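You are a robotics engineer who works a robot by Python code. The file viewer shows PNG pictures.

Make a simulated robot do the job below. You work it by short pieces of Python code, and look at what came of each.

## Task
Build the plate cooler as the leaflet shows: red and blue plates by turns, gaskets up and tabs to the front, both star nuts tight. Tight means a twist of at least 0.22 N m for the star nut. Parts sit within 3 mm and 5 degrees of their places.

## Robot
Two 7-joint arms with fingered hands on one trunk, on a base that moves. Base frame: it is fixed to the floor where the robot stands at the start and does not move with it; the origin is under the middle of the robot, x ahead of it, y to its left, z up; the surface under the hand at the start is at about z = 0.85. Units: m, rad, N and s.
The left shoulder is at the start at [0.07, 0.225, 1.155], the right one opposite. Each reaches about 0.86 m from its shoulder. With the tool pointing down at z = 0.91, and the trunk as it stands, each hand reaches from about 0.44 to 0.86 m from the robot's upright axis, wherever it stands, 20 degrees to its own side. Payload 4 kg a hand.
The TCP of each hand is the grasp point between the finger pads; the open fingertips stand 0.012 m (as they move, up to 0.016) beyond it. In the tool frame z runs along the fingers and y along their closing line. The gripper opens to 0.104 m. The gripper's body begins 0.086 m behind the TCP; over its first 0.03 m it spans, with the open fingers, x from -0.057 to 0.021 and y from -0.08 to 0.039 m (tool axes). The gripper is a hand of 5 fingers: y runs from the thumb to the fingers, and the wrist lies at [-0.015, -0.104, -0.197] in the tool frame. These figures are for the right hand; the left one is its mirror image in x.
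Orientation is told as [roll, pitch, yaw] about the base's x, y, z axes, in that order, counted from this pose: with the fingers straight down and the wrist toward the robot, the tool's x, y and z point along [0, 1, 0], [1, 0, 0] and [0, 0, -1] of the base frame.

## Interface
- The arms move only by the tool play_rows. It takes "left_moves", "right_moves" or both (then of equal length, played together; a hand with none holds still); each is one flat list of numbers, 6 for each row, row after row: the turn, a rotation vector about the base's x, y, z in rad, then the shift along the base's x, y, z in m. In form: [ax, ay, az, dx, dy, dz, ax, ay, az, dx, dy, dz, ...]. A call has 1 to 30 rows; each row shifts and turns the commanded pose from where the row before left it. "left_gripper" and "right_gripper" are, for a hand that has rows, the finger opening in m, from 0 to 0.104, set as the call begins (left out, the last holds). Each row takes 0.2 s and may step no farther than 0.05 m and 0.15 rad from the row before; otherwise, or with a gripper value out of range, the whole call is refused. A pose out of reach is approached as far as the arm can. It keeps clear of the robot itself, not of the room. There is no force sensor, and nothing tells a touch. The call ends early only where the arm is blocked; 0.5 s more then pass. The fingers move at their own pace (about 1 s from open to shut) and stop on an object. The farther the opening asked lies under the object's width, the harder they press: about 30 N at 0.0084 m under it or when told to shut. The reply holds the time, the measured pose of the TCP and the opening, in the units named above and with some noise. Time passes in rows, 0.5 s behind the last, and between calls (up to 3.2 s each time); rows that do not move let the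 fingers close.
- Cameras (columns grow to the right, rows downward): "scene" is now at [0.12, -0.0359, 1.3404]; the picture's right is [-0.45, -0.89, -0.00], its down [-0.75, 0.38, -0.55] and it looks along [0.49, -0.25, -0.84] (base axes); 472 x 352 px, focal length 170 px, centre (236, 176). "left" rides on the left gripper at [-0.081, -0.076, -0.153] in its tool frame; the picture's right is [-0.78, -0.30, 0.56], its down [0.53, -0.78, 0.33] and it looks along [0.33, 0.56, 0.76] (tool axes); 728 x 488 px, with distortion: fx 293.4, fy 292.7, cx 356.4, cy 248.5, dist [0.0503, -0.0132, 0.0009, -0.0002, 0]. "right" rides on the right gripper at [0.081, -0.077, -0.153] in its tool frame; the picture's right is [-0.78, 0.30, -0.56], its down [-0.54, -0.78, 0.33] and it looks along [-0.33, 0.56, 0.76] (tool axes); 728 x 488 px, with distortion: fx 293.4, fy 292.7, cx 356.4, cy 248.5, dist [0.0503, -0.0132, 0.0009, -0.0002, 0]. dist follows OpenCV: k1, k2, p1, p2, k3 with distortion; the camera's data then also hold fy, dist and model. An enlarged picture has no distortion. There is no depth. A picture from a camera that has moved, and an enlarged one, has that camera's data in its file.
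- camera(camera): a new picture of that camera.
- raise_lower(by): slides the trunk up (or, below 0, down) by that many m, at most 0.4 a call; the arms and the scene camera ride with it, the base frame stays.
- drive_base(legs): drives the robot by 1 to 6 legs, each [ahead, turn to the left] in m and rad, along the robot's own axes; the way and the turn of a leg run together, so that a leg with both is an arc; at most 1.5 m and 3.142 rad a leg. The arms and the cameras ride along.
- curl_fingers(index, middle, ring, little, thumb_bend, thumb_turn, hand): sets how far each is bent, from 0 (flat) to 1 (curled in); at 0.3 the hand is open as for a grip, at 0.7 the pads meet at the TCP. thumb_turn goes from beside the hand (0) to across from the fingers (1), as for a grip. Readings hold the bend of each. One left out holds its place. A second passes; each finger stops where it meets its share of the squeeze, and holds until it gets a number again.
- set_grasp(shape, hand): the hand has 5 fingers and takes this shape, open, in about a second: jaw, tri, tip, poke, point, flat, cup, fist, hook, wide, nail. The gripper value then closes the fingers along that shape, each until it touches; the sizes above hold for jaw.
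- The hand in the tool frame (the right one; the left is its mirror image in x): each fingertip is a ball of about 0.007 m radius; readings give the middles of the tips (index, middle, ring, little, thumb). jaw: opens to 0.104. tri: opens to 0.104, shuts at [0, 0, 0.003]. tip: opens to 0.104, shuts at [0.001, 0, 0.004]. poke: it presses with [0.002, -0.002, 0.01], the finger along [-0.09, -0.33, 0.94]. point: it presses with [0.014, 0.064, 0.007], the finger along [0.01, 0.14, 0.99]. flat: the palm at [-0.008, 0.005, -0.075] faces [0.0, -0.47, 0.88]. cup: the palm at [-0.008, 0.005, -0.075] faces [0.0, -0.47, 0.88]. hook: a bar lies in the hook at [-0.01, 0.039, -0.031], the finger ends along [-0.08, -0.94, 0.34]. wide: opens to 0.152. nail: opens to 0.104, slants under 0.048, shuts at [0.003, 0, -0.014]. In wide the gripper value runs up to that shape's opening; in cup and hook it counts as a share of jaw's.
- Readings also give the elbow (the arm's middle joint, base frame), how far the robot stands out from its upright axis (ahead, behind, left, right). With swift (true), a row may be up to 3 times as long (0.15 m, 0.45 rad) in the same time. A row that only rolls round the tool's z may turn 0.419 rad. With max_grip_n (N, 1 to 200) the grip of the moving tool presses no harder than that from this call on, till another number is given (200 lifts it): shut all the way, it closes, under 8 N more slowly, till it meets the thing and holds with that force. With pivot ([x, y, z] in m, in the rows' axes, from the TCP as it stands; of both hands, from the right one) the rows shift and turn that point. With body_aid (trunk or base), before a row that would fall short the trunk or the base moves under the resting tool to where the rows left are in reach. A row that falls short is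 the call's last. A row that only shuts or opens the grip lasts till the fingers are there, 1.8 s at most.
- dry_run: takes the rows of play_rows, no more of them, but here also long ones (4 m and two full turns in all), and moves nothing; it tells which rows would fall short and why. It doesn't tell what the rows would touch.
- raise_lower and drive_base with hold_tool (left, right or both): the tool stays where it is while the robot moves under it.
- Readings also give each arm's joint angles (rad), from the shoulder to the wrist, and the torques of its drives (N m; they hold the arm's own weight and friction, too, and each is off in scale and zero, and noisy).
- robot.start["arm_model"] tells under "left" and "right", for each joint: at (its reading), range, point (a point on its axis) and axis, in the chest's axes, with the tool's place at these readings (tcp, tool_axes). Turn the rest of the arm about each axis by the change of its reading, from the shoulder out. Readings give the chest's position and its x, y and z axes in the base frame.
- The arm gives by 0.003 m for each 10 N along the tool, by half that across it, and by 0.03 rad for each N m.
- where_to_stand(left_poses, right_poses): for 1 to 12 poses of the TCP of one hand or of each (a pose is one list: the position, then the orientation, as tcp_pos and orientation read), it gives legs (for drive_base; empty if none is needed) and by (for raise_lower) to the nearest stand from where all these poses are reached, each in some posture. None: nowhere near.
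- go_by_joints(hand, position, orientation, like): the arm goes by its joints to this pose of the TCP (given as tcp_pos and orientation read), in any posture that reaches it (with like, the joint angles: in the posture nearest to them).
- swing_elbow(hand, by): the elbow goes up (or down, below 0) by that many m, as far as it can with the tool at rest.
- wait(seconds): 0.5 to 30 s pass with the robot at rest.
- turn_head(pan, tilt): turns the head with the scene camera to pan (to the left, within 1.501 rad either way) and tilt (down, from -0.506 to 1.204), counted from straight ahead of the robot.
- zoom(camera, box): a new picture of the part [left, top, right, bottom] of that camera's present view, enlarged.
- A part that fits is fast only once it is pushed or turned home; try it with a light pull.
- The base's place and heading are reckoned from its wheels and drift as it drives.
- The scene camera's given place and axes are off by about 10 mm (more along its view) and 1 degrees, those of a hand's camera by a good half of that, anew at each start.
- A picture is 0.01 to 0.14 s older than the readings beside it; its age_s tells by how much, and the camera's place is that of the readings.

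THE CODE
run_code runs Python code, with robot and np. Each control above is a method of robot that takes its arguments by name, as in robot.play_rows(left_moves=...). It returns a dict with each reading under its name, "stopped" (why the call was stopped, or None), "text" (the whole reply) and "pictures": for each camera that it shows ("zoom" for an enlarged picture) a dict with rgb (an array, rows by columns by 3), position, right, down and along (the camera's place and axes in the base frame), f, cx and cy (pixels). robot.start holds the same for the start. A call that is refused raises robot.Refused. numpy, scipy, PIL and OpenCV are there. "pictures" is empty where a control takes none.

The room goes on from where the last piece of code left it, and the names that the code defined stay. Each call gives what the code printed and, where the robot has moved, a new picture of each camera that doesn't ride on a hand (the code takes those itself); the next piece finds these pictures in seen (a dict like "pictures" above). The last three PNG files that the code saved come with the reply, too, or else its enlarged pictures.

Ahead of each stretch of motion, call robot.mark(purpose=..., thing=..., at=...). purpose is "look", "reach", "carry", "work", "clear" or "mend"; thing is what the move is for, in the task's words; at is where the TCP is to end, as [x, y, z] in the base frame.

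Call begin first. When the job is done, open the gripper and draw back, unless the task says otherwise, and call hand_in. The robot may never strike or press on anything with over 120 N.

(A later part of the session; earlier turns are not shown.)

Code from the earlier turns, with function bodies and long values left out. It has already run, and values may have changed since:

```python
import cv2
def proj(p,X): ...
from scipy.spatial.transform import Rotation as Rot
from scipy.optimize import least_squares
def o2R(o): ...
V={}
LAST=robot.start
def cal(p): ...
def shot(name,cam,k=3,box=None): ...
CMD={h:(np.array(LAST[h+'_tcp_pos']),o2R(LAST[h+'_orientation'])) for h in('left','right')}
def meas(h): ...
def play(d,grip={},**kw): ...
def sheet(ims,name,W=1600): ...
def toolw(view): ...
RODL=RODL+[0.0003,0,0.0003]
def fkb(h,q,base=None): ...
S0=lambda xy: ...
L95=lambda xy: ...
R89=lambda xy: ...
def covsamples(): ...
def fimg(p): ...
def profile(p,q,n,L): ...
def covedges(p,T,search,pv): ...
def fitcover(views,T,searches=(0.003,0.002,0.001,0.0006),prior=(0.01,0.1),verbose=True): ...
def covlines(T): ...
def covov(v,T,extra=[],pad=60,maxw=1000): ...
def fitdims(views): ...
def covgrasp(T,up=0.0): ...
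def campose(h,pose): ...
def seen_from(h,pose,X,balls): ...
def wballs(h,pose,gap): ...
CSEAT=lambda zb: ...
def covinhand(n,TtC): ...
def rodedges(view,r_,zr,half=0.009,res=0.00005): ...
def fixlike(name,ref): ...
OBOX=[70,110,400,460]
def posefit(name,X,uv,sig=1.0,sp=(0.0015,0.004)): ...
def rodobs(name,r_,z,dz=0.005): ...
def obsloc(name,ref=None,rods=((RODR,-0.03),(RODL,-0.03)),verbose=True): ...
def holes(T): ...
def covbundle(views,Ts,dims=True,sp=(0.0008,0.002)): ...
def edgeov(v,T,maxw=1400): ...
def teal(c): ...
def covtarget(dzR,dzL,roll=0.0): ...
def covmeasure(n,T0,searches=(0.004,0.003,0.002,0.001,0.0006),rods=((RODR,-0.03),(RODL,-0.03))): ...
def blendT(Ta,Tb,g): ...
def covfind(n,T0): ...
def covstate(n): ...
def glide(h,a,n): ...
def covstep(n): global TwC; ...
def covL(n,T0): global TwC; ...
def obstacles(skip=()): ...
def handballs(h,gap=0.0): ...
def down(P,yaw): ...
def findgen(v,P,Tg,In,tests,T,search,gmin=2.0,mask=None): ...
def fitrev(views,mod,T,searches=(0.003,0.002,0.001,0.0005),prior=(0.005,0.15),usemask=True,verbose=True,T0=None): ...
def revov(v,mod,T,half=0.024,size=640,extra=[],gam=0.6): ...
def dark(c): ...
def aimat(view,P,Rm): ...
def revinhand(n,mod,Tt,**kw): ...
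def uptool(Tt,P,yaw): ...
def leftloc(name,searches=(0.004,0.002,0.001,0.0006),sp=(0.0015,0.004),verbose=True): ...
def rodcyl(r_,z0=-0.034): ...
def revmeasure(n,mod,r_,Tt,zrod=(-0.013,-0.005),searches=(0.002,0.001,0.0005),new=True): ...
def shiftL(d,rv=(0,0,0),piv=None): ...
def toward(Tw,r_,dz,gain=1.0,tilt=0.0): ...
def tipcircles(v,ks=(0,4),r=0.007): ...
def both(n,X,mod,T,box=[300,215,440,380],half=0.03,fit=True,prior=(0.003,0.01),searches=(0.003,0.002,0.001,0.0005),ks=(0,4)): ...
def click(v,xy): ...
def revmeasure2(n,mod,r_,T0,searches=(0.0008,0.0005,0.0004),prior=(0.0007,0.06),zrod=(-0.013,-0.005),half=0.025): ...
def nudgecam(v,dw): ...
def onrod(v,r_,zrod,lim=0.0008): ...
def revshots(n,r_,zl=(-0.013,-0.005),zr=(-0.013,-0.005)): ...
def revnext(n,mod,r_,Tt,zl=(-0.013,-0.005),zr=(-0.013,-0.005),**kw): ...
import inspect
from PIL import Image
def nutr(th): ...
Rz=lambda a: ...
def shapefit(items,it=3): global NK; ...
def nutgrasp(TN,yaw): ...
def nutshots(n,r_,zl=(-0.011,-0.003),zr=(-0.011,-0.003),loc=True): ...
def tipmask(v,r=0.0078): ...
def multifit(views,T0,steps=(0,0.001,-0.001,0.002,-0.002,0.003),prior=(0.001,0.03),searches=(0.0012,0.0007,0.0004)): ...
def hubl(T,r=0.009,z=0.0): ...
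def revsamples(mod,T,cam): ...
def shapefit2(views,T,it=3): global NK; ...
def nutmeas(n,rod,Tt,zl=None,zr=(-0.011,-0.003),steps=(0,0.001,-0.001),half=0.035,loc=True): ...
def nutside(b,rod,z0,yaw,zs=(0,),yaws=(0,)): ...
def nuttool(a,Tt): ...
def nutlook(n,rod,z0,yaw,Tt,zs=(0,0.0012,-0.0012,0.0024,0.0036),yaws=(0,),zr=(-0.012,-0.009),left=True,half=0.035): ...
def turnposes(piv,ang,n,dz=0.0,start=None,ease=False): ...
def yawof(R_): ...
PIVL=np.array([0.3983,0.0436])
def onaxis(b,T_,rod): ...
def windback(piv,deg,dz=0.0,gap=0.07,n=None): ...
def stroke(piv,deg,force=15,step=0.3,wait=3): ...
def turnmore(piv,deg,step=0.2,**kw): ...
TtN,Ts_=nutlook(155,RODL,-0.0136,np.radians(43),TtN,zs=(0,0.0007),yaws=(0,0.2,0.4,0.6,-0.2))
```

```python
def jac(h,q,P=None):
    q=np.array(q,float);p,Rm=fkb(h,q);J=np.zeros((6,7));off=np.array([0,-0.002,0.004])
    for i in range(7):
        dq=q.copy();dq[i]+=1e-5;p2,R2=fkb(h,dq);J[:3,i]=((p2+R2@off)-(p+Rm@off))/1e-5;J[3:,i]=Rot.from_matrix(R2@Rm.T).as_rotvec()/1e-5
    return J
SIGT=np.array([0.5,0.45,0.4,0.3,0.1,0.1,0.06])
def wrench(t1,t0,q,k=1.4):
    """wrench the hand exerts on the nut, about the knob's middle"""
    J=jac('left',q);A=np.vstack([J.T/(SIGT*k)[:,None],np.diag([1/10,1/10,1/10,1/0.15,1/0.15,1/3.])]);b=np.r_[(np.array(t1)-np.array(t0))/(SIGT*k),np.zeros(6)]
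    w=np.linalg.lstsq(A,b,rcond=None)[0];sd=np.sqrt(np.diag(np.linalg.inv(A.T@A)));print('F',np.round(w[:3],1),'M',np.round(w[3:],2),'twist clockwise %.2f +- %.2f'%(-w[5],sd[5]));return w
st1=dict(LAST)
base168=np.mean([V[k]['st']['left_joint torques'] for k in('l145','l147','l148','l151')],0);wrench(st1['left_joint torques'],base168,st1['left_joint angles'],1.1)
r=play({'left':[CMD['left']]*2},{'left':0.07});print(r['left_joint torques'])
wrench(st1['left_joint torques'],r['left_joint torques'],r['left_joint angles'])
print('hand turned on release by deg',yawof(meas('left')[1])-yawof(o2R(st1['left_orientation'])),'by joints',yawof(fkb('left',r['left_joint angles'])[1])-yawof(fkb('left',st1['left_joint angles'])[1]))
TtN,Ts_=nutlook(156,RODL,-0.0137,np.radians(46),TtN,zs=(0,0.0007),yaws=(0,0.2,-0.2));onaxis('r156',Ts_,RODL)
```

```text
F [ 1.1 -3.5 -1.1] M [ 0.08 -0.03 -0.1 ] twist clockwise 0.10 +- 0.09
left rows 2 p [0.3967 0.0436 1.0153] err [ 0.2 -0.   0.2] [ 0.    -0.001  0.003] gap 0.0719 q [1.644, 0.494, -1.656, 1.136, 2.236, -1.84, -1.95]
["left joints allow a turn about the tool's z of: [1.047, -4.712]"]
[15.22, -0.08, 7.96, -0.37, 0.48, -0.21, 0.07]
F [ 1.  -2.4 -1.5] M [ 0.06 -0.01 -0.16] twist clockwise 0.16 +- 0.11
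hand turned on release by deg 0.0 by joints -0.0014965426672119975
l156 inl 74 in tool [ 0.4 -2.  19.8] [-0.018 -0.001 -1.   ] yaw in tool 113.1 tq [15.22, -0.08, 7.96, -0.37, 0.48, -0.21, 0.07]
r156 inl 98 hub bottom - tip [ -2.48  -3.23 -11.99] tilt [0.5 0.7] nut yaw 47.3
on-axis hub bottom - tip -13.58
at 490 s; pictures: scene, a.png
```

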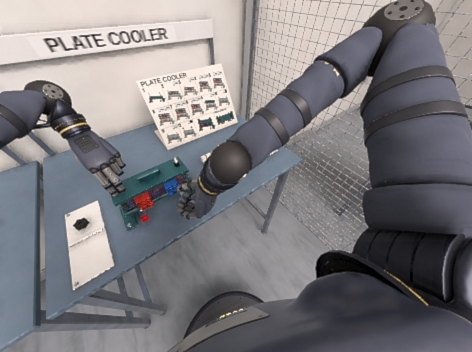

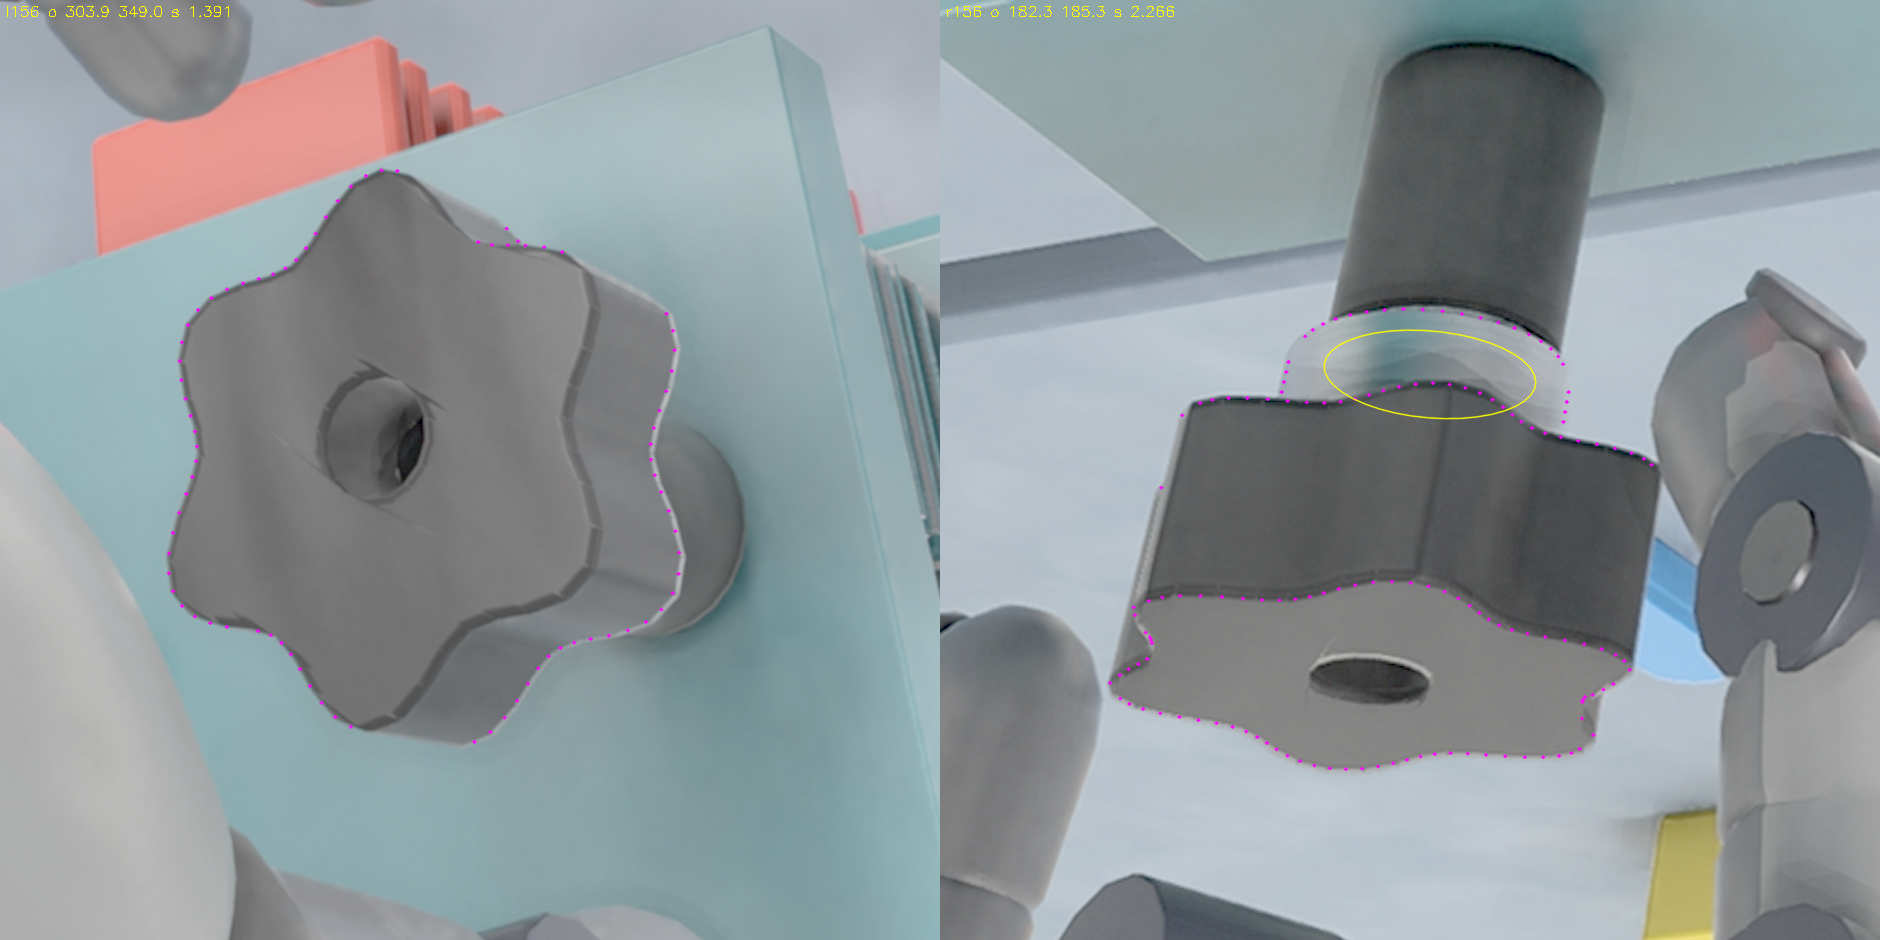

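```python
play({'left':turnposes(PIVL,np.radians(187),11,-0.002,ease=True)})
r0=play({'left':[CMD['left']]*4},{'left':0.0},max_grip_n=200);print(r0['left_joint torques'],r0['left_fingertips'])
shot('l157','left',6,[270,200,500,400]);TtN,_=nuttool('l157',(Rz(np.radians(6.9))@TtN[0],TtN[1]-[0,0,0.002]))
r1=turnmore(PIVL,30,0.12)
wrench(r1['left_joint torques'],r0['left_joint torques'],r1['left_joint angles'])
def nuttool2(a,Tt,dy=(0,-5,-10,-15,-20,-30,5)):
    tl=toolw(a);best_=None
    for y in dy:
        T_,s=fitrev([a],'nut',(tl[1]@Rz(np.radians(y))@Tt[0],tl[0]+tl[1]@Tt[1]),(0.002,0.001,0.0005,0.0004),prior=(0.001,0.04),verbose=False)
        if best_ is None or s>best_[1]:best_=(T_,s)
    T_=best_[0];return (tl[1].T@T_[0],tl[1].T@(T_[1]-tl[0]))
shot('l158','left',6,[270,200,500,400]);TtN=nuttool2('l158',TtN)
TtN,Ts_=nutlook(158,RODL,-0.0137,np.radians(20),TtN,zs=(0,),yaws=(0,0.2,0.4,-0.2));onaxis('r158',Ts_,RODL)
```

```text
left rows 11 p [0.3983 0.0433 1.0142] err [-1.8 -0.5  1.1] [-0.003 -0.002  0.002] gap 0.072 q [1.888, 0.644, -1.904, 2.007, 1.127, -1.564, 1.977]
["left joints allow a turn about the tool's z of: [4.363, -1.396]"]
left rows 4 p [0.4008 0.0446 1.014 ] err [0.7 0.8 0.9] [-0.    -0.002  0.005] gap 0.0217 q [1.888, 0.642, -1.904, 2.004, 1.129, -1.564, 1.974]
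["left joints allow a turn about the tool's z of: [4.363, -1.396]"]
[13.08, -2.03, 9.19, -0.8, -0.58, 0.01, 0.09] [[-0.007, 0.0192, 0.0037], [0.0071, 0.0192, 0.0044], [0.0252, -0.0053, -0.0663], [0.037, -0.0059, -0.0703], [-0.0004, -0.0229, 0.0038]]
l157 inl 54 in tool [ 0.8 -2.5 18. ] [-0.014  0.003 -1.   ] yaw in tool 119.2 tq [13.08, -2.03, 9.19, -0.8, -0.58, 0.01, 0.09]
left rows 6 p [0.4002 0.0428 1.0152] err [ 0.3 -0.1  2.2] [0.006 0.001 0.005] gap 0.0212 q [1.904, 0.81, -1.918, 2.073, 1.066, -1.232, 1.464]
["left joints allow a turn about the tool's z of: [3.84, -1.92]"]
hand yaw cmd -11.3 meas -11.0 [[-0.007, 0.0192, 0.0037], [0.0071, 0.0192, 0.0044], [0.025, -0.0037, -0.0661], [0.037, -0.0059, -0.0703], [0.0, -0.0236, 0.0025]]
F [ 0.6 -1.7 -0.5] M [-0.04  0.01 -0.1 ] twist clockwise 0.10 +- 0.12
l158 inl 51 in tool [ 1.2 -2.6 18.3] [-0.022 -0.003 -1.   ] yaw in tool 119.0 tq [12.21, -1.98, 10.11, -0.65, -0.67, 0.46, 0.1]
r158 inl 70 hub bottom - tip [ -0.97  -1.63 -12.89] tilt [-0.3  0.4] nut yaw 17.5
on-axis hub bottom - tip -13.62
at 498 s; pictures: scene, a.png
```

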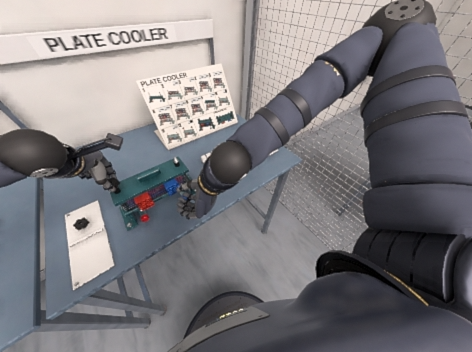

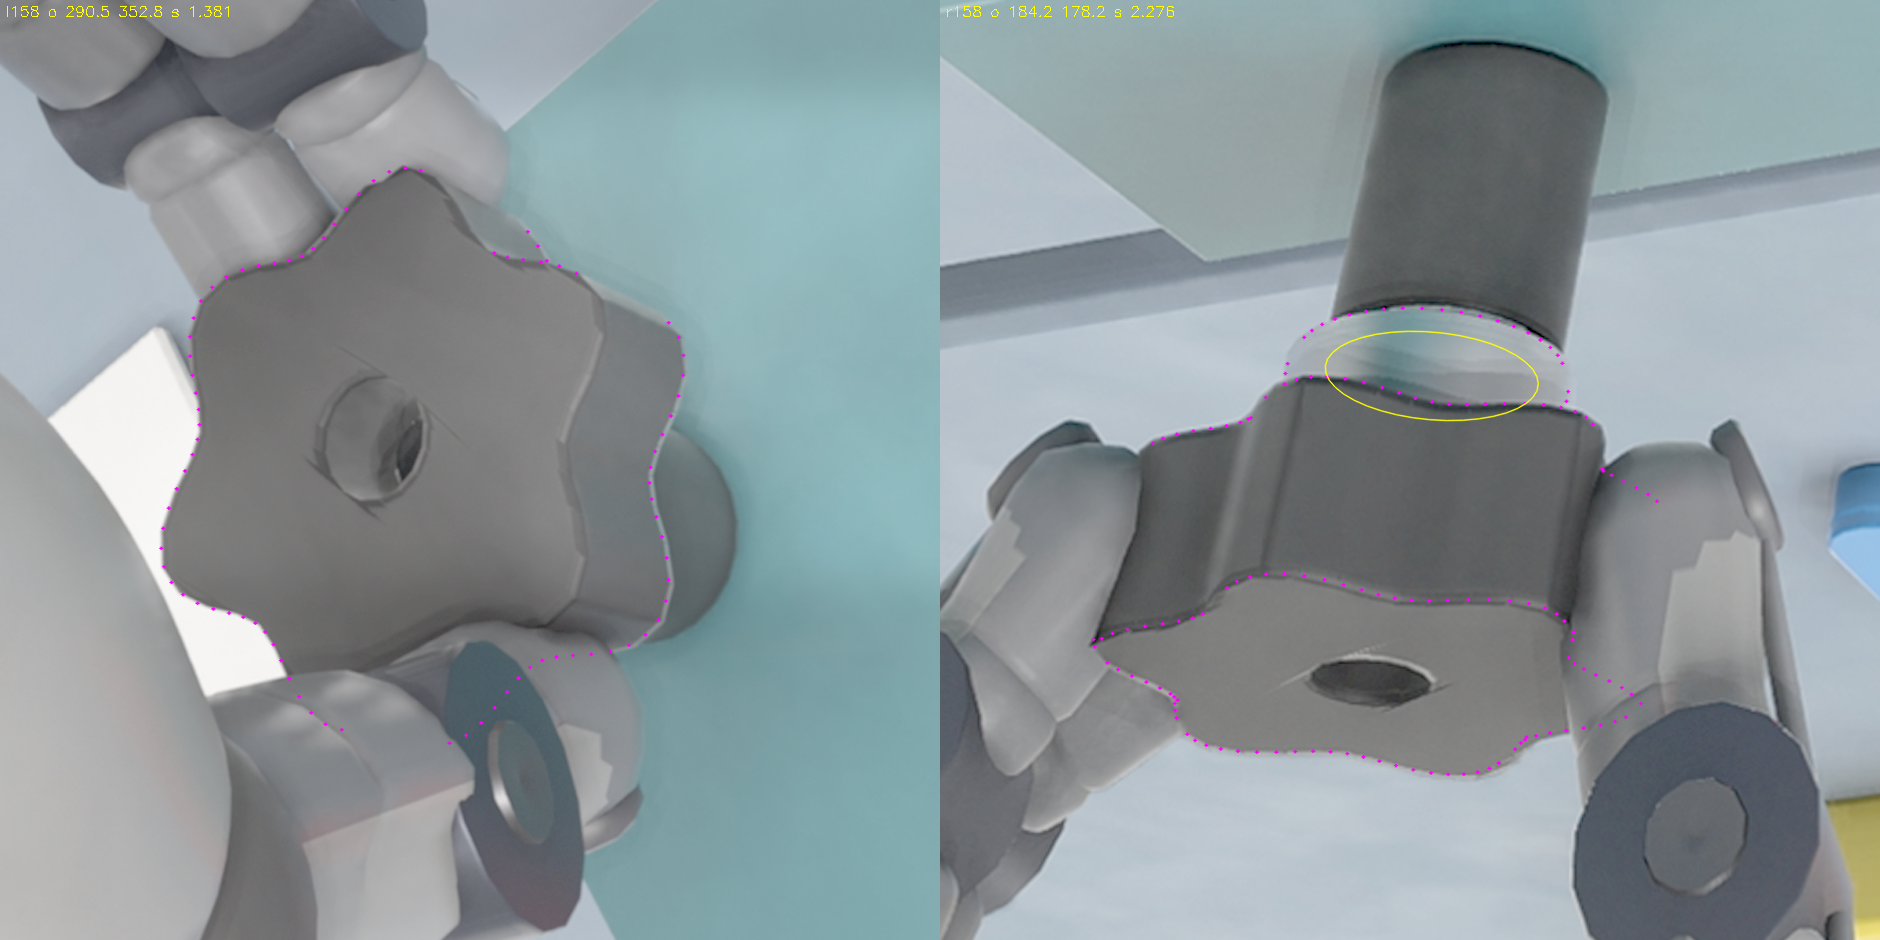

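```python
r2=turnmore(PIVL,30,0.12)
print(r2['left_joint torques'])
shot('l159','left',6,[270,200,500,400]);TtN=nuttool2('l159',TtN)
TtN,Ts_=nutlook(159,RODL,-0.0137,np.radians(48),TtN,zs=(0,),yaws=(0,0.2,0.4,-0.2));onaxis('r159',Ts_,RODL)
```

```text
left rows 6 p [0.3979 0.0404 1.0137] err [-1.5 -1.8  0.8] [ 0.001 -0.003 -0.002] gap 0.0207 q [1.895, 0.935, -1.923, 2.025, 1.271, -0.885, 0.777]
["left joints allow a turn about the tool's z of: [3.316, -2.443]"]
hand yaw cmd -41.3 meas -41.4 [[-0.0099, 0.016, 0.0041], [0.0118, 0.0182, 0.0041], [0.025, -0.0037, -0.0661], [0.0371, -0.0052, -0.0707], [-0.0015, -0.0216, 0.0031]]
[12.64, -0.91, 10.8, -2.49, -0.78, 0.54, -0.07]
l159 inl 46 in tool [ 3.4 -1.9 18.1] [-0.019  0.003 -1.   ] yaw in tool 109.4 tq [12.64, -0.91, 10.8, -2.49, -0.78, 0.54, -0.07]
r159 inl 69 hub bottom - tip [ -1.73  -2.44 -12.5 ] tilt [0.6 0.3] nut yaw 58.4
on-axis hub bottom - tip -13.66
at 500 s; pictures: scene, a.png
```

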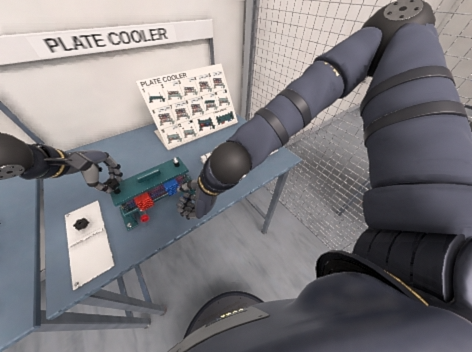

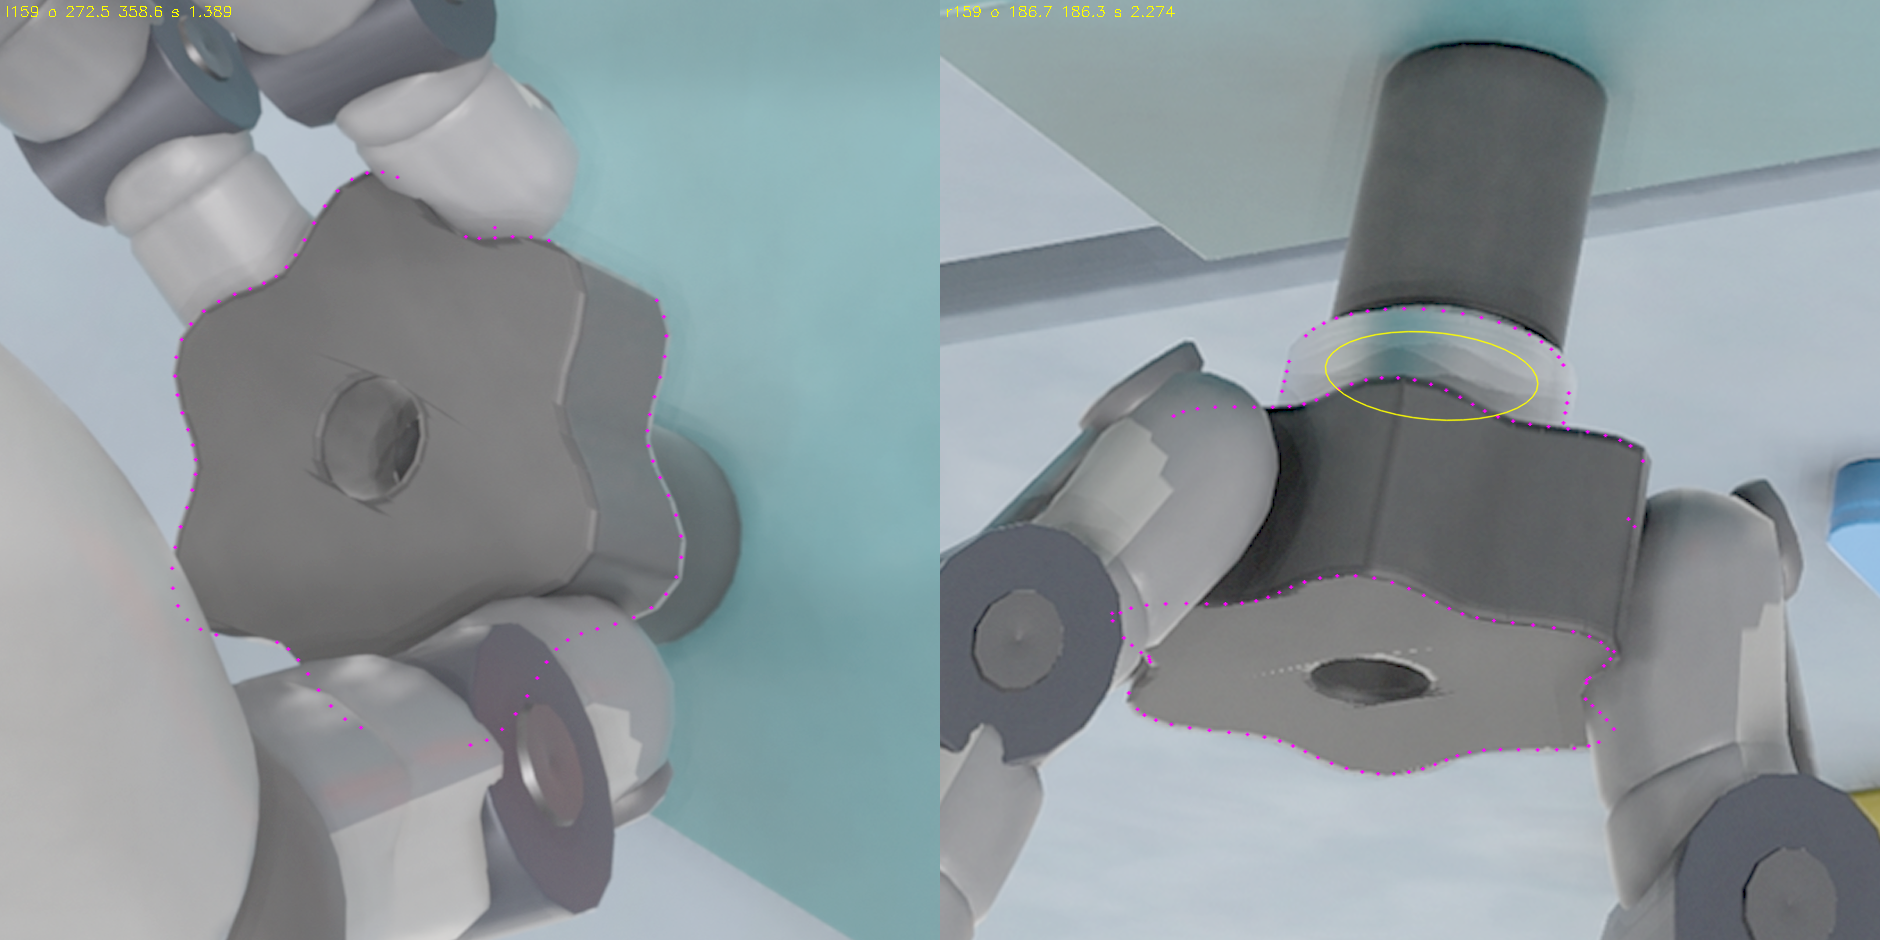

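```python
r3=turnmore(PIVL,20,0.1)
print(r3['left_joint torques'])
shot('l160','left',6,[270,200,500,400]);TtN=nuttool2('l160',TtN)
TtN,Ts_=nutlook(160,RODL,-0.0137,np.radians(45),TtN,zs=(0,),yaws=(0,0.12,0.24,-0.12));onaxis('r160',Ts_,RODL)
```

```text
left rows 5 p [0.397  0.0418 1.0135] err [-1.8 -0.1  0.7] [ 0.    -0.003  0.002] gap 0.0197 q [1.841, 0.96, -1.873, 1.916, 1.606, -0.799, 0.166]
["left joints allow a turn about the tool's z of: [2.967, -2.793]"]
hand yaw cmd -61.3 meas -61.2 [[-0.0113, 0.0136, 0.0031], [0.0095, 0.0174, 0.0034], [0.025, -0.0037, -0.0661], [0.0371, -0.0052, -0.0707], [-0.0008, -0.023, 0.0034]]
[13.0, -1.36, 11.68, -3.33, -0.66, 1.24, -0.07]
l160 inl 48 in tool [ 2.8 -2.3 17.8] [-0.016  0.006 -1.   ] yaw in tool 109.4 tq [13.0, -1.36, 11.68, -3.33, -0.66, 1.24, -0.07]
r160 inl 69 hub bottom - tip [ -0.92  -0.93 -13.18] tilt [-0.1 -0.2] nut yaw 37.6
on-axis hub bottom - tip -13.69
at 501 s; pictures: scene, a.png
```

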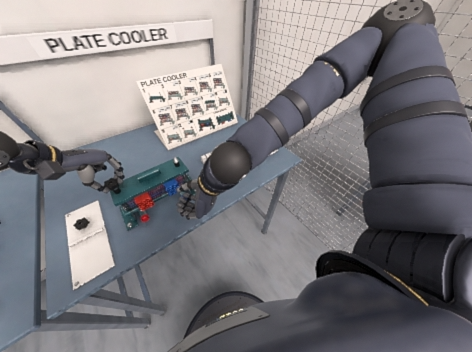

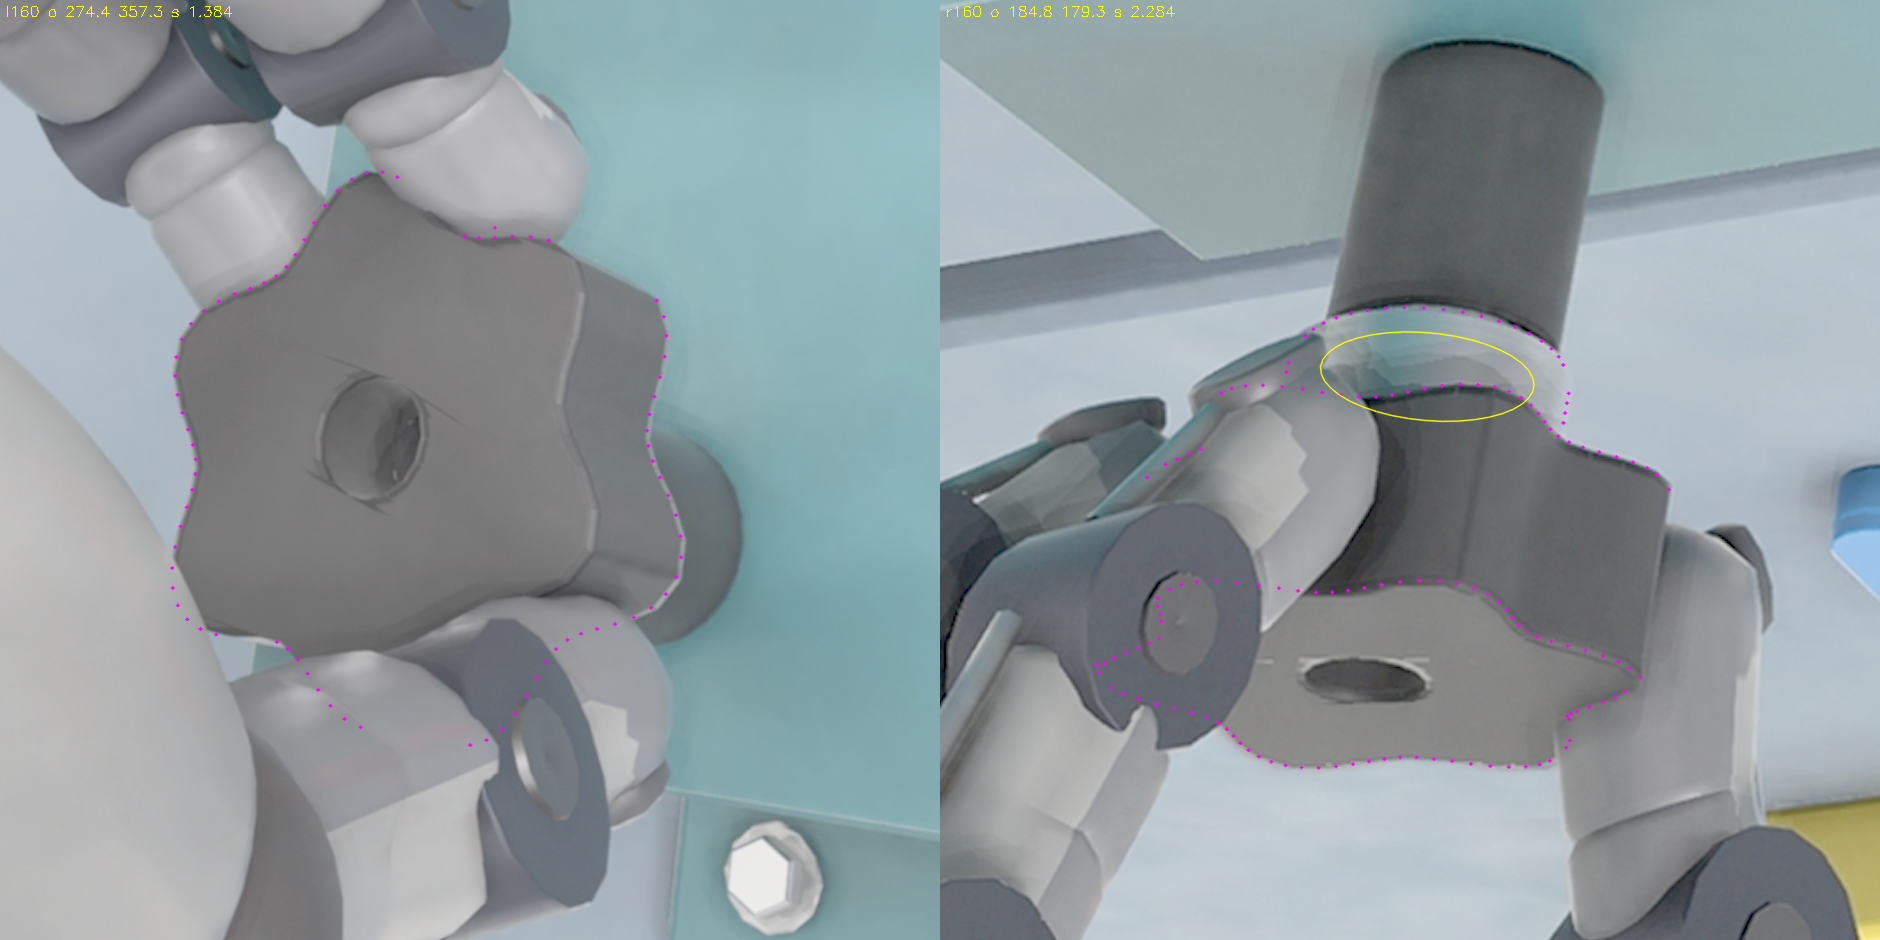

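```python
S_={}
for k,v in V.items():
    st=v.get('st',{})
    if 'left_joint torques' in st:S_.setdefault(st['time_s'],(k,st))
S_=[S_[t] for t in sorted(S_)];print(len(S_))
def frames(q):
    A=robot.start['arm_model']['left'];Rm=np.eye(3);t=np.zeros(3);out=[]
    for i in range(7):
        a=Rm@np.array(A['axis'][i]);a/=np.linalg.norm(a);p=Rm@np.array(A['point'][i])+t;dR=Rot.from_rotvec(a*(q[i]-A['at'][i])).as_matrix();Rm=dR@Rm;t=dR@(t-p)+p;out.append((a,p,Rm.copy()))
    return out
def greg(q):
    F=frames(q);Y=np.zeros((7,28));g=np.array([0,0,9.81])
    for i in range(7):
        for j in range(i,7):
            Y[i,4*j]=F[i][0]@np.cross(F[j][1]-F[i][1],g)
            for k in range(3):Y[i,4*j+1+k]=F[i][0]@np.cross(F[j][2][:,k],g)
    return Y
def gfit(sel):
    Y=np.array([greg(st['left_joint angles']) for k,st in sel]);T=np.array([st['left_joint torques'] for k,st in sel]);sg=SIGT.copy()
    def res(x):return np.r_[(((Y@x[:28])*(1+x[28:35])+x[35:42]-T)/sg).ravel(),x[:28]/np.tile([3,.3,.3,.3],7),x[28:35]/0.05,x[35:42]/0.5]
    o=least_squares(res,np.zeros(42),loss='soft_l1');x=o.x;R_=T-((Y@x[:28])*(1+x[28:35])+x[35:42]);print('resid mad-sd',np.round(1.48*np.median(np.abs(R_),0),3),'scale',np.round(x[28:35],3),'off',np.round(x[35:42],2));return x,R_
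sel=[(k,st) for k,st in S_ if not(365<st['time_s']<372) and st['time_s']<433]
print([(k,st['time_s']) for k,st in S_ if 345<st['time_s']<380])
GX,R_=gfit(sel)
def grav(q):return (greg(q)@GX[:28])*(1+GX[28:35])+GX[35:42]
for k,st in S_:
    if st['time_s']>=430:print(k,np.round(np.array(st['left_joint torques'])-grav(st['left_joint angles']),2),end=' ');wrench(st['left_joint torques'],grav(st['left_joint angles']),st['left_joint angles'],1.0)
```

```text
179
[('l100', 345.4), ('l101', 347.1), ('l102', 349.7), ('l103', 350.9), ('l104', 352.1), ('l105', 354.1), ('l106', 355.0), ('r107', 356.7), ('l108', 362.7), ('l109', 366.7), ('l110w', 369.9), ('l111w', 370.7), ('l112w', 371.6), ('l113w', 372.9), ('l114', 377.8)]
resid mad-sd [0.375 0.398 0.246 0.262 0.044 0.049 0.038] scale [-0.127  0.029  0.099  0.028 -0.03  -0.044 -0.001] off [-0.1   0.03  1.57  0.01 -0.39 -0.    0.03]
l140w [ 0.24  0.01 -0.23 -0.    0.04 -0.11 -0.02] F [-0.2  0.4  0.3] M [ 0.    0.01 -0.01] twist clockwise 0.01 +- 0.10
l141w [-0.09 -0.02 -0.71 -0.43 -0.08 -0.01 -0.08] F [ 1.   0.6 -0.8] M [ 0.02  0.09 -0.05] twist clockwise 0.05 +- 0.10
l142 [-0.42  0.73 -0.78 -0.07 -0.07  0.05 -0.03] F [ 0.9  1.1 -1.6] M [-0.06  0.04 -0.04] twist clockwise 0.04 +- 0.10
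l143 [-1.21 -0.86 -0.87  0.72  0.14  0.33  0.03] F [-0.4 -0.6 -3.3] M [ 0.07 -0.14 -0.01] twist clockwise 0.01 +- 0.10
l144 [-0.8  -0.51 -0.35  0.93  0.36  0.21  0.03] F [-1.3 -1.4 -1.4] M [-0.05  0.03 -0.08] twist clockwise 0.08 +- 0.11
l145 [-1.97  0.78 -1.12  1.   -0.15 -0.13  0.07] F [-2.3  1.2 -3.7] M [-0.06 -0.08  0.07] twist clockwise -0.07 +- 0.09
l146 [-0.02 -0.35 -0.89  0.56 -0.02 -0.02  0.06] F [-0.4  0.5 -1.2] M [ 0.04 -0.15 -0.01] twist clockwise 0.01 +- 0.10
l147 [-0.62  0.74 -1.96 -0.25 -0.32 -0.52  0.08] F [-0.7  2.7 -1.9] M [ 0.    0.05 -0.01] twist clockwise 0.01 +- 0.09
l148 [-1.41 -0.34 -0.72 -0.11 -0.13 -0.13 -0.06] F [-0.4  0.4 -2.2] M [ 0.01  0.07 -0.1 ] twist clockwise 0.10 +- 0.09
l149 [ 0.19 -0.26  1.53  0.66  0.1   0.43  0.09] F [-1.2 -1.5  1.8] M [ 0.01 -0.06  0.02] twist clockwise -0.02 +- 0.11
l150 [ 0.11 -1.09 -0.25  0.86  0.22 -0.25  0.11] F [-1.9 -0.8 -0.2] M [ 0.13 -0.04  0.01] twist clockwise -0.01 +- 0.10
l151 [ 1.44  0.39  0.44 -0.11  0.01 -0.29 -0.01] F [0.5 0.9 2.7] M [ 0.01 -0.02 -0.08] twist clockwise 0.08 +- 0.09
l152 [-0.7   1.11 -0.97  0.6   0.07 -0.29 -0.04] F [-1.2  1.8 -1. ] M [-0.11 -0.05 -0.03] twist clockwise 0.03 +- 0.11
l153 [ 0.54  0.06 -0.72  0.41 -0.12  0.01 -0.01] F [-0.3 -0.1 -0.6] M [ 0.03 -0.1   0.04] twist clockwise -0.04 +- 0.11
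l154 [-0.3  -0.13 -0.08 -0.29 -0.19  0.11 -0.05] F [ 0.9 -0.2 -0.7] M [ 0.02  0.02 -0.03] twist clockwise 0.03 +- 0.10
l155 [-0.65 -1.41 -0.57  0.09 -0.08  0.45 -0.16] F [ 0.6 -2.2 -2.3] M [ 0.09 -0.   -0.13] twist clockwise 0.13 +- 0.09
l156 [-0.42  0.16 -0.39  0.1  -0.02 -0.04  0.04] F [-0.5  0.4 -0.8] M [-0.01 -0.    0.04] twist clockwise -0.04 +- 0.09
l157 [ 1.03 -0.81  0.7   0.48  0.07  0.17  0.06] F [-1.7 -1.2  2.2] M [ 0.03 -0.03  0.06] twist clockwise -0.06 +- 0.10
l158 [ 1.11 -0.04  1.35  0.52 -0.02  0.35  0.07] F [-1.5 -0.7  3.1] M [-0.06 -0.01 -0.02] twist clockwise 0.02 +- 0.10
l159 [ 2.09  1.45  1.69 -1.48 -0.43  0.1  -0.1 ] F [1.8 2.2 4.7] M [-0.1   0.11 -0.13] twist clockwise 0.13 +- 0.11
l160 [ 2.18  0.74  2.29 -2.47 -0.61  0.66 -0.1 ] F [4.7 0.2 4. ] M [-0.03  0.12 -0.06] twist clockwise 0.06 +- 0.11
at 501 s; pictures: none, as the robot has not moved
```

```python
def tighten(piv,deg,n_,d=(0,0,0),rod=RODL,step=0.12,yaw0=None,left=True):
    global TtN,Ts_
    n=int(np.ceil(np.radians(deg)/step))+1;c=CMD['left'];r=play({'left':turnposes(piv,-np.radians(deg),n,0,start=(c[0]+np.array(d),c[1]),ease=True)})
    print('hand yaw cmd %.1f meas %.1f'%(yawof(CMD['left'][1]),yawof(meas('left')[1])),[r['left_fingertips'][k] for k in(0,1,4)]);print(np.round(np.array(r['left_joint torques'])-grav(r['left_joint angles']),2),end=' ');w=wrench(r['left_joint torques'],grav(r['left_joint angles']),r['left_joint angles'],1.0)
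    a='l%d'%n_;shot(a,'left',6,[270,200,500,400]);TtN=nuttool2(a,TtN);Rw=toolw(a)[1]@TtN[0];y=np.arctan2(Rw[1,0],Rw[0,0])%(np.pi/3);print('nut yaw by left cam %.1f'%np.degrees(y))
    TtN,Ts_=nutlook(n_,rod,-0.0137,y,TtN,zs=(0,),yaws=(0,));onaxis('r%d'%n_,Ts_,rod);return w
w=tighten(PIVL,50,161,(-0.0008,0,-0.0008))
```

```text
left rows 9 p [0.3959 0.0437 1.0139] err [-0.9  1.   1.9] [-0.006 -0.001  0.002] gap 0.0197 q [1.655, 0.82, -1.656, 1.532, 2.199, -1.211, -1.075]
["left joints allow a turn about the tool's z of: [2.094, -4.014]"]
hand yaw cmd -111.3 meas -111.2 [[-0.0106, 0.0152, 0.003], [0.0095, 0.0174, 0.0034], [-0.0012, -0.0216, 0.0029]]
[ 1.26 -1.22  2.3  -1.16 -0.02  1.01 -0.22] F [ 4.  -3.2  2.3] M [ 0.04  0.08 -0.16] twist clockwise 0.16 +- 0.10
nut yaw by left cam 47.5
l161 inl 52 in tool [ 3.6 -1.  18.9] [-0.034 -0.039 -0.999] yaw in tool 109.7 tq [14.38, -1.81, 11.82, -1.54, 0.44, 1.3, -0.19]
r161 inl 31 hub bottom - tip [ -0.14  -0.39 -13.94] tilt [-0.1  0.9] nut yaw 47.7
on-axis hub bottom - tip -14.10
at 503 s; pictures: scene, a.png
```

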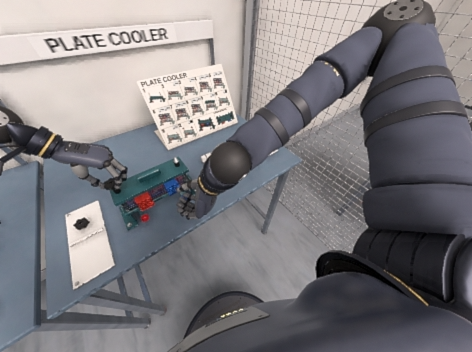

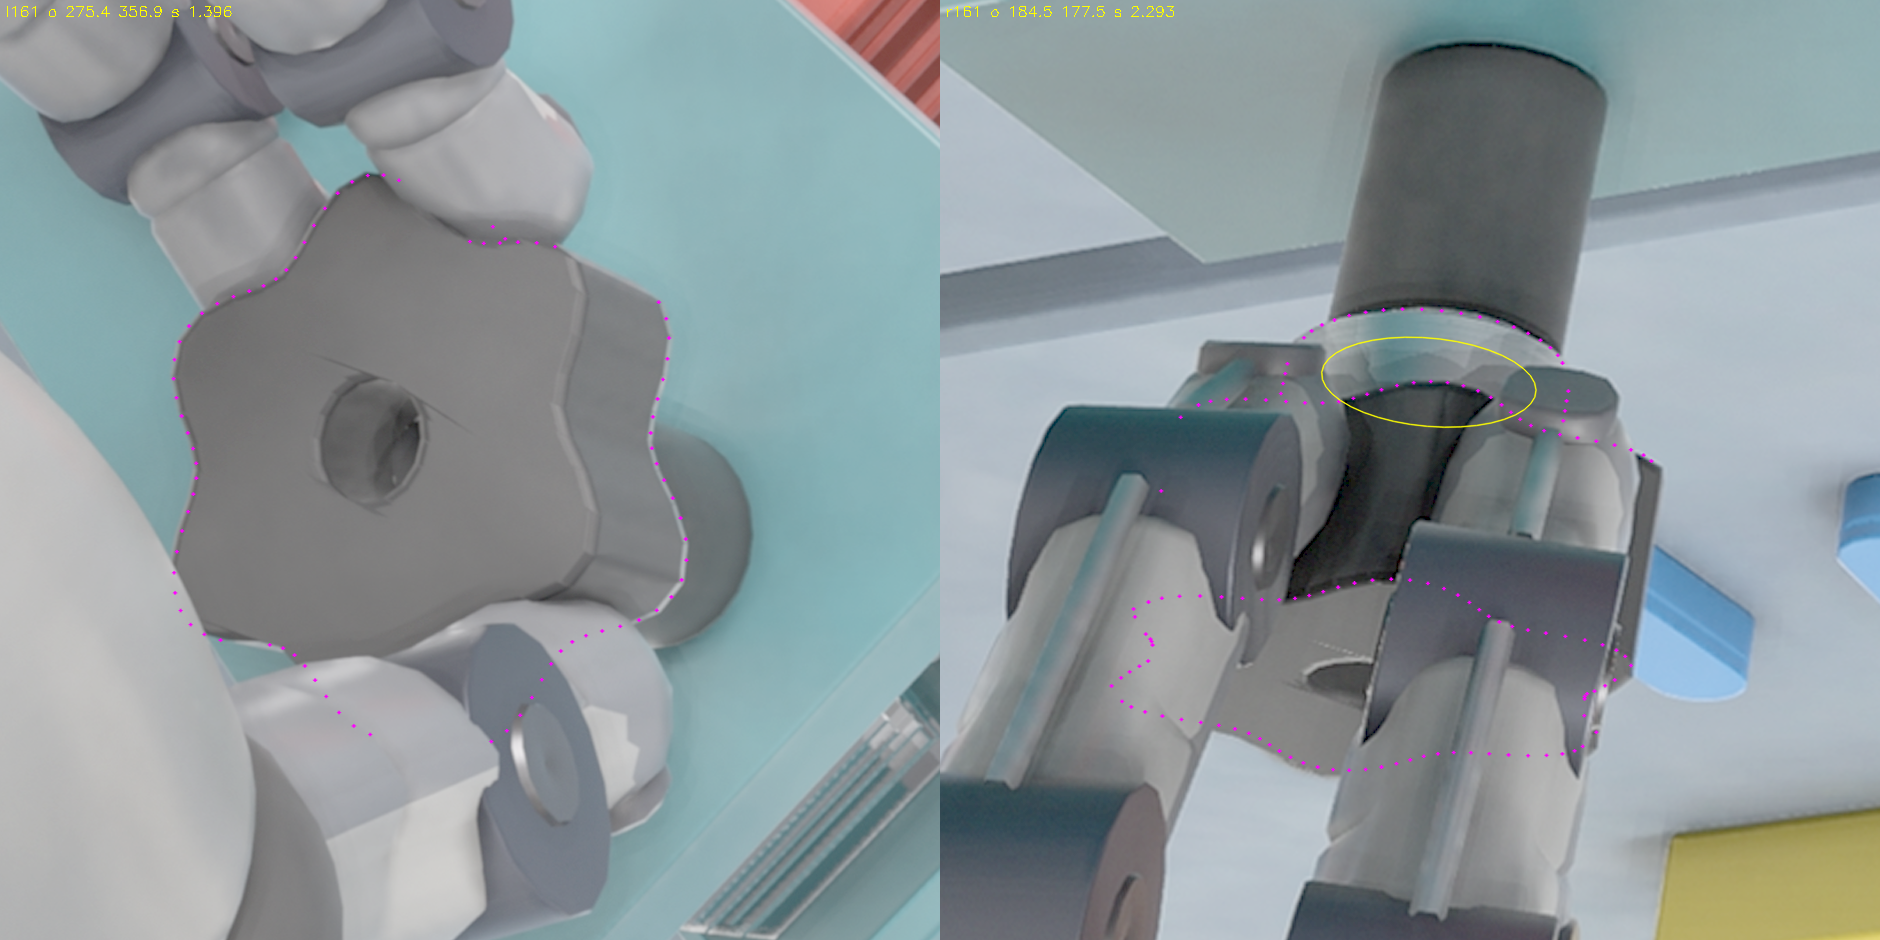

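```python
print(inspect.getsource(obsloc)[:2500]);print(OBOX)
im=V['r161w']['rgb'];print(im.shape)
Image.fromarray(im[::-1,::-1]).save('a.png')
```

```text
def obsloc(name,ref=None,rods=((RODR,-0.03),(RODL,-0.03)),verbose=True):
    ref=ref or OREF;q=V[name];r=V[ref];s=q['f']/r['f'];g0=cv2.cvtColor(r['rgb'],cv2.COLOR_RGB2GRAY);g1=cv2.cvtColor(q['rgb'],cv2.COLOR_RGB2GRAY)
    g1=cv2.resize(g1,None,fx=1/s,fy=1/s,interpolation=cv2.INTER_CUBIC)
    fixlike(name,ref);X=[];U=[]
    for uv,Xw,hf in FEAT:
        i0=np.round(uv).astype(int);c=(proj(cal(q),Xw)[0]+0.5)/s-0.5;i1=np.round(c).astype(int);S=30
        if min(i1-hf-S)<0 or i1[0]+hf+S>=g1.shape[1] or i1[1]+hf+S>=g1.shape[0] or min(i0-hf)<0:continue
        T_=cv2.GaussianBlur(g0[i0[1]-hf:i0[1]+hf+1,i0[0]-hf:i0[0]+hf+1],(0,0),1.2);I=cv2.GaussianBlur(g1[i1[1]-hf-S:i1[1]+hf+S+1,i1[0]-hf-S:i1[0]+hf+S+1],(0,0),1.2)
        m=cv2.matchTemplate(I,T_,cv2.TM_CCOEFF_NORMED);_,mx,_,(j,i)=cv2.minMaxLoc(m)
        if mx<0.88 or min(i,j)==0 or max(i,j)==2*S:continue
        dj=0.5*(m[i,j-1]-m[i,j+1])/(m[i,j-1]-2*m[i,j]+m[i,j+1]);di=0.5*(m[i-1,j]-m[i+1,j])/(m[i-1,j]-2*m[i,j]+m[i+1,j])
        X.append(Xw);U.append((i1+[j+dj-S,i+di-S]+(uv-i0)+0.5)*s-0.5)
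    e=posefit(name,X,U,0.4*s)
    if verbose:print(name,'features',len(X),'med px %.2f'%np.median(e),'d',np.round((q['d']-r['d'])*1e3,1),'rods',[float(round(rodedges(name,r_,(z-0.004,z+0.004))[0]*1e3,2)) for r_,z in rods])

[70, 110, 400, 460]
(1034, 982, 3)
at 503 s; pictures: a.png
```

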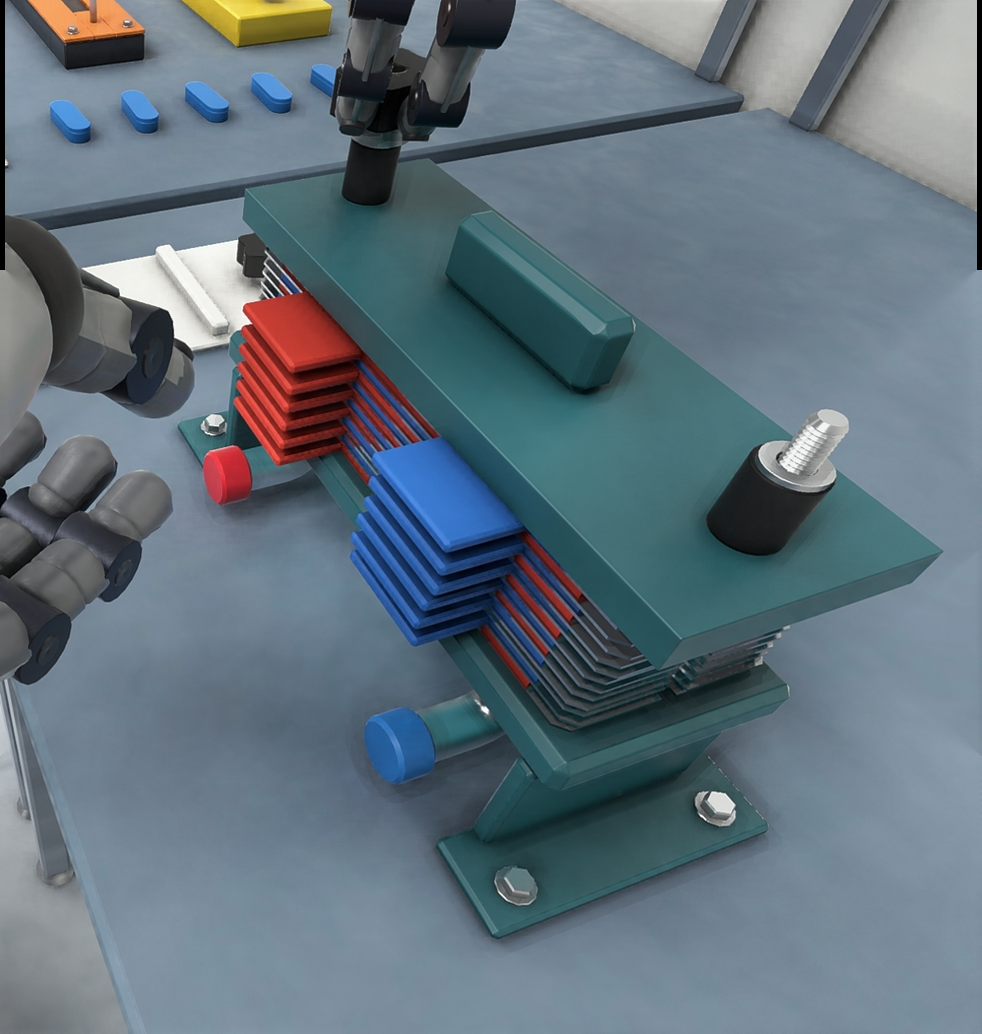

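```python
def stab(v,rod,half=0.045,size=900):
    p=cal(V[v]);c=rod+[0,0,-0.015];uv=proj(p,c)[0];hw=half*p['f']/((c-p['position'])@p['along']);s=size/(2*hw);M=np.array([[s,0,size/2-s*uv[0]],[0,s,size/2-s*uv[1]]])
    return cv2.warpAffine(p['rgb'],M,(size,size),flags=cv2.INTER_CUBIC)
ims={n:stab('r%d'%n,RODL) for n in(139,144,148,149,152,154,156,158,159,160,161)}
def tm(a,b,box,S=14):
    x0,y0,x1,y1=box;g=lambda im:cv2.GaussianBlur(cv2.cvtColor(im,cv2.COLOR_RGB2GRAY),(0,0),1.5).astype(np.float32)
    m=cv2.matchTemplate(g(b)[y0-S:y1+S,x0-S:x1+S],g(a)[y0:y1,x0:x1],cv2.TM_CCOEFF_NORMED);_,mx,_,(j,i)=cv2.minMaxLoc(m)
    if min(i,j)==0 or max(i,j)==2*S:return (np.nan,np.nan,mx)
    return (j-S+0.5*(m[i,j-1]-m[i,j+1])/(m[i,j-1]-2*m[i,j]+m[i,j+1]),i-S+0.5*(m[i-1,j]-m[i+1,j])/(m[i-1,j]-2*m[i,j]+m[i+1,j]),mx)
sheet([ims[n] for n in(149,161)],'a.png',1900)
```

```text
at 503 s; pictures: a.png
```

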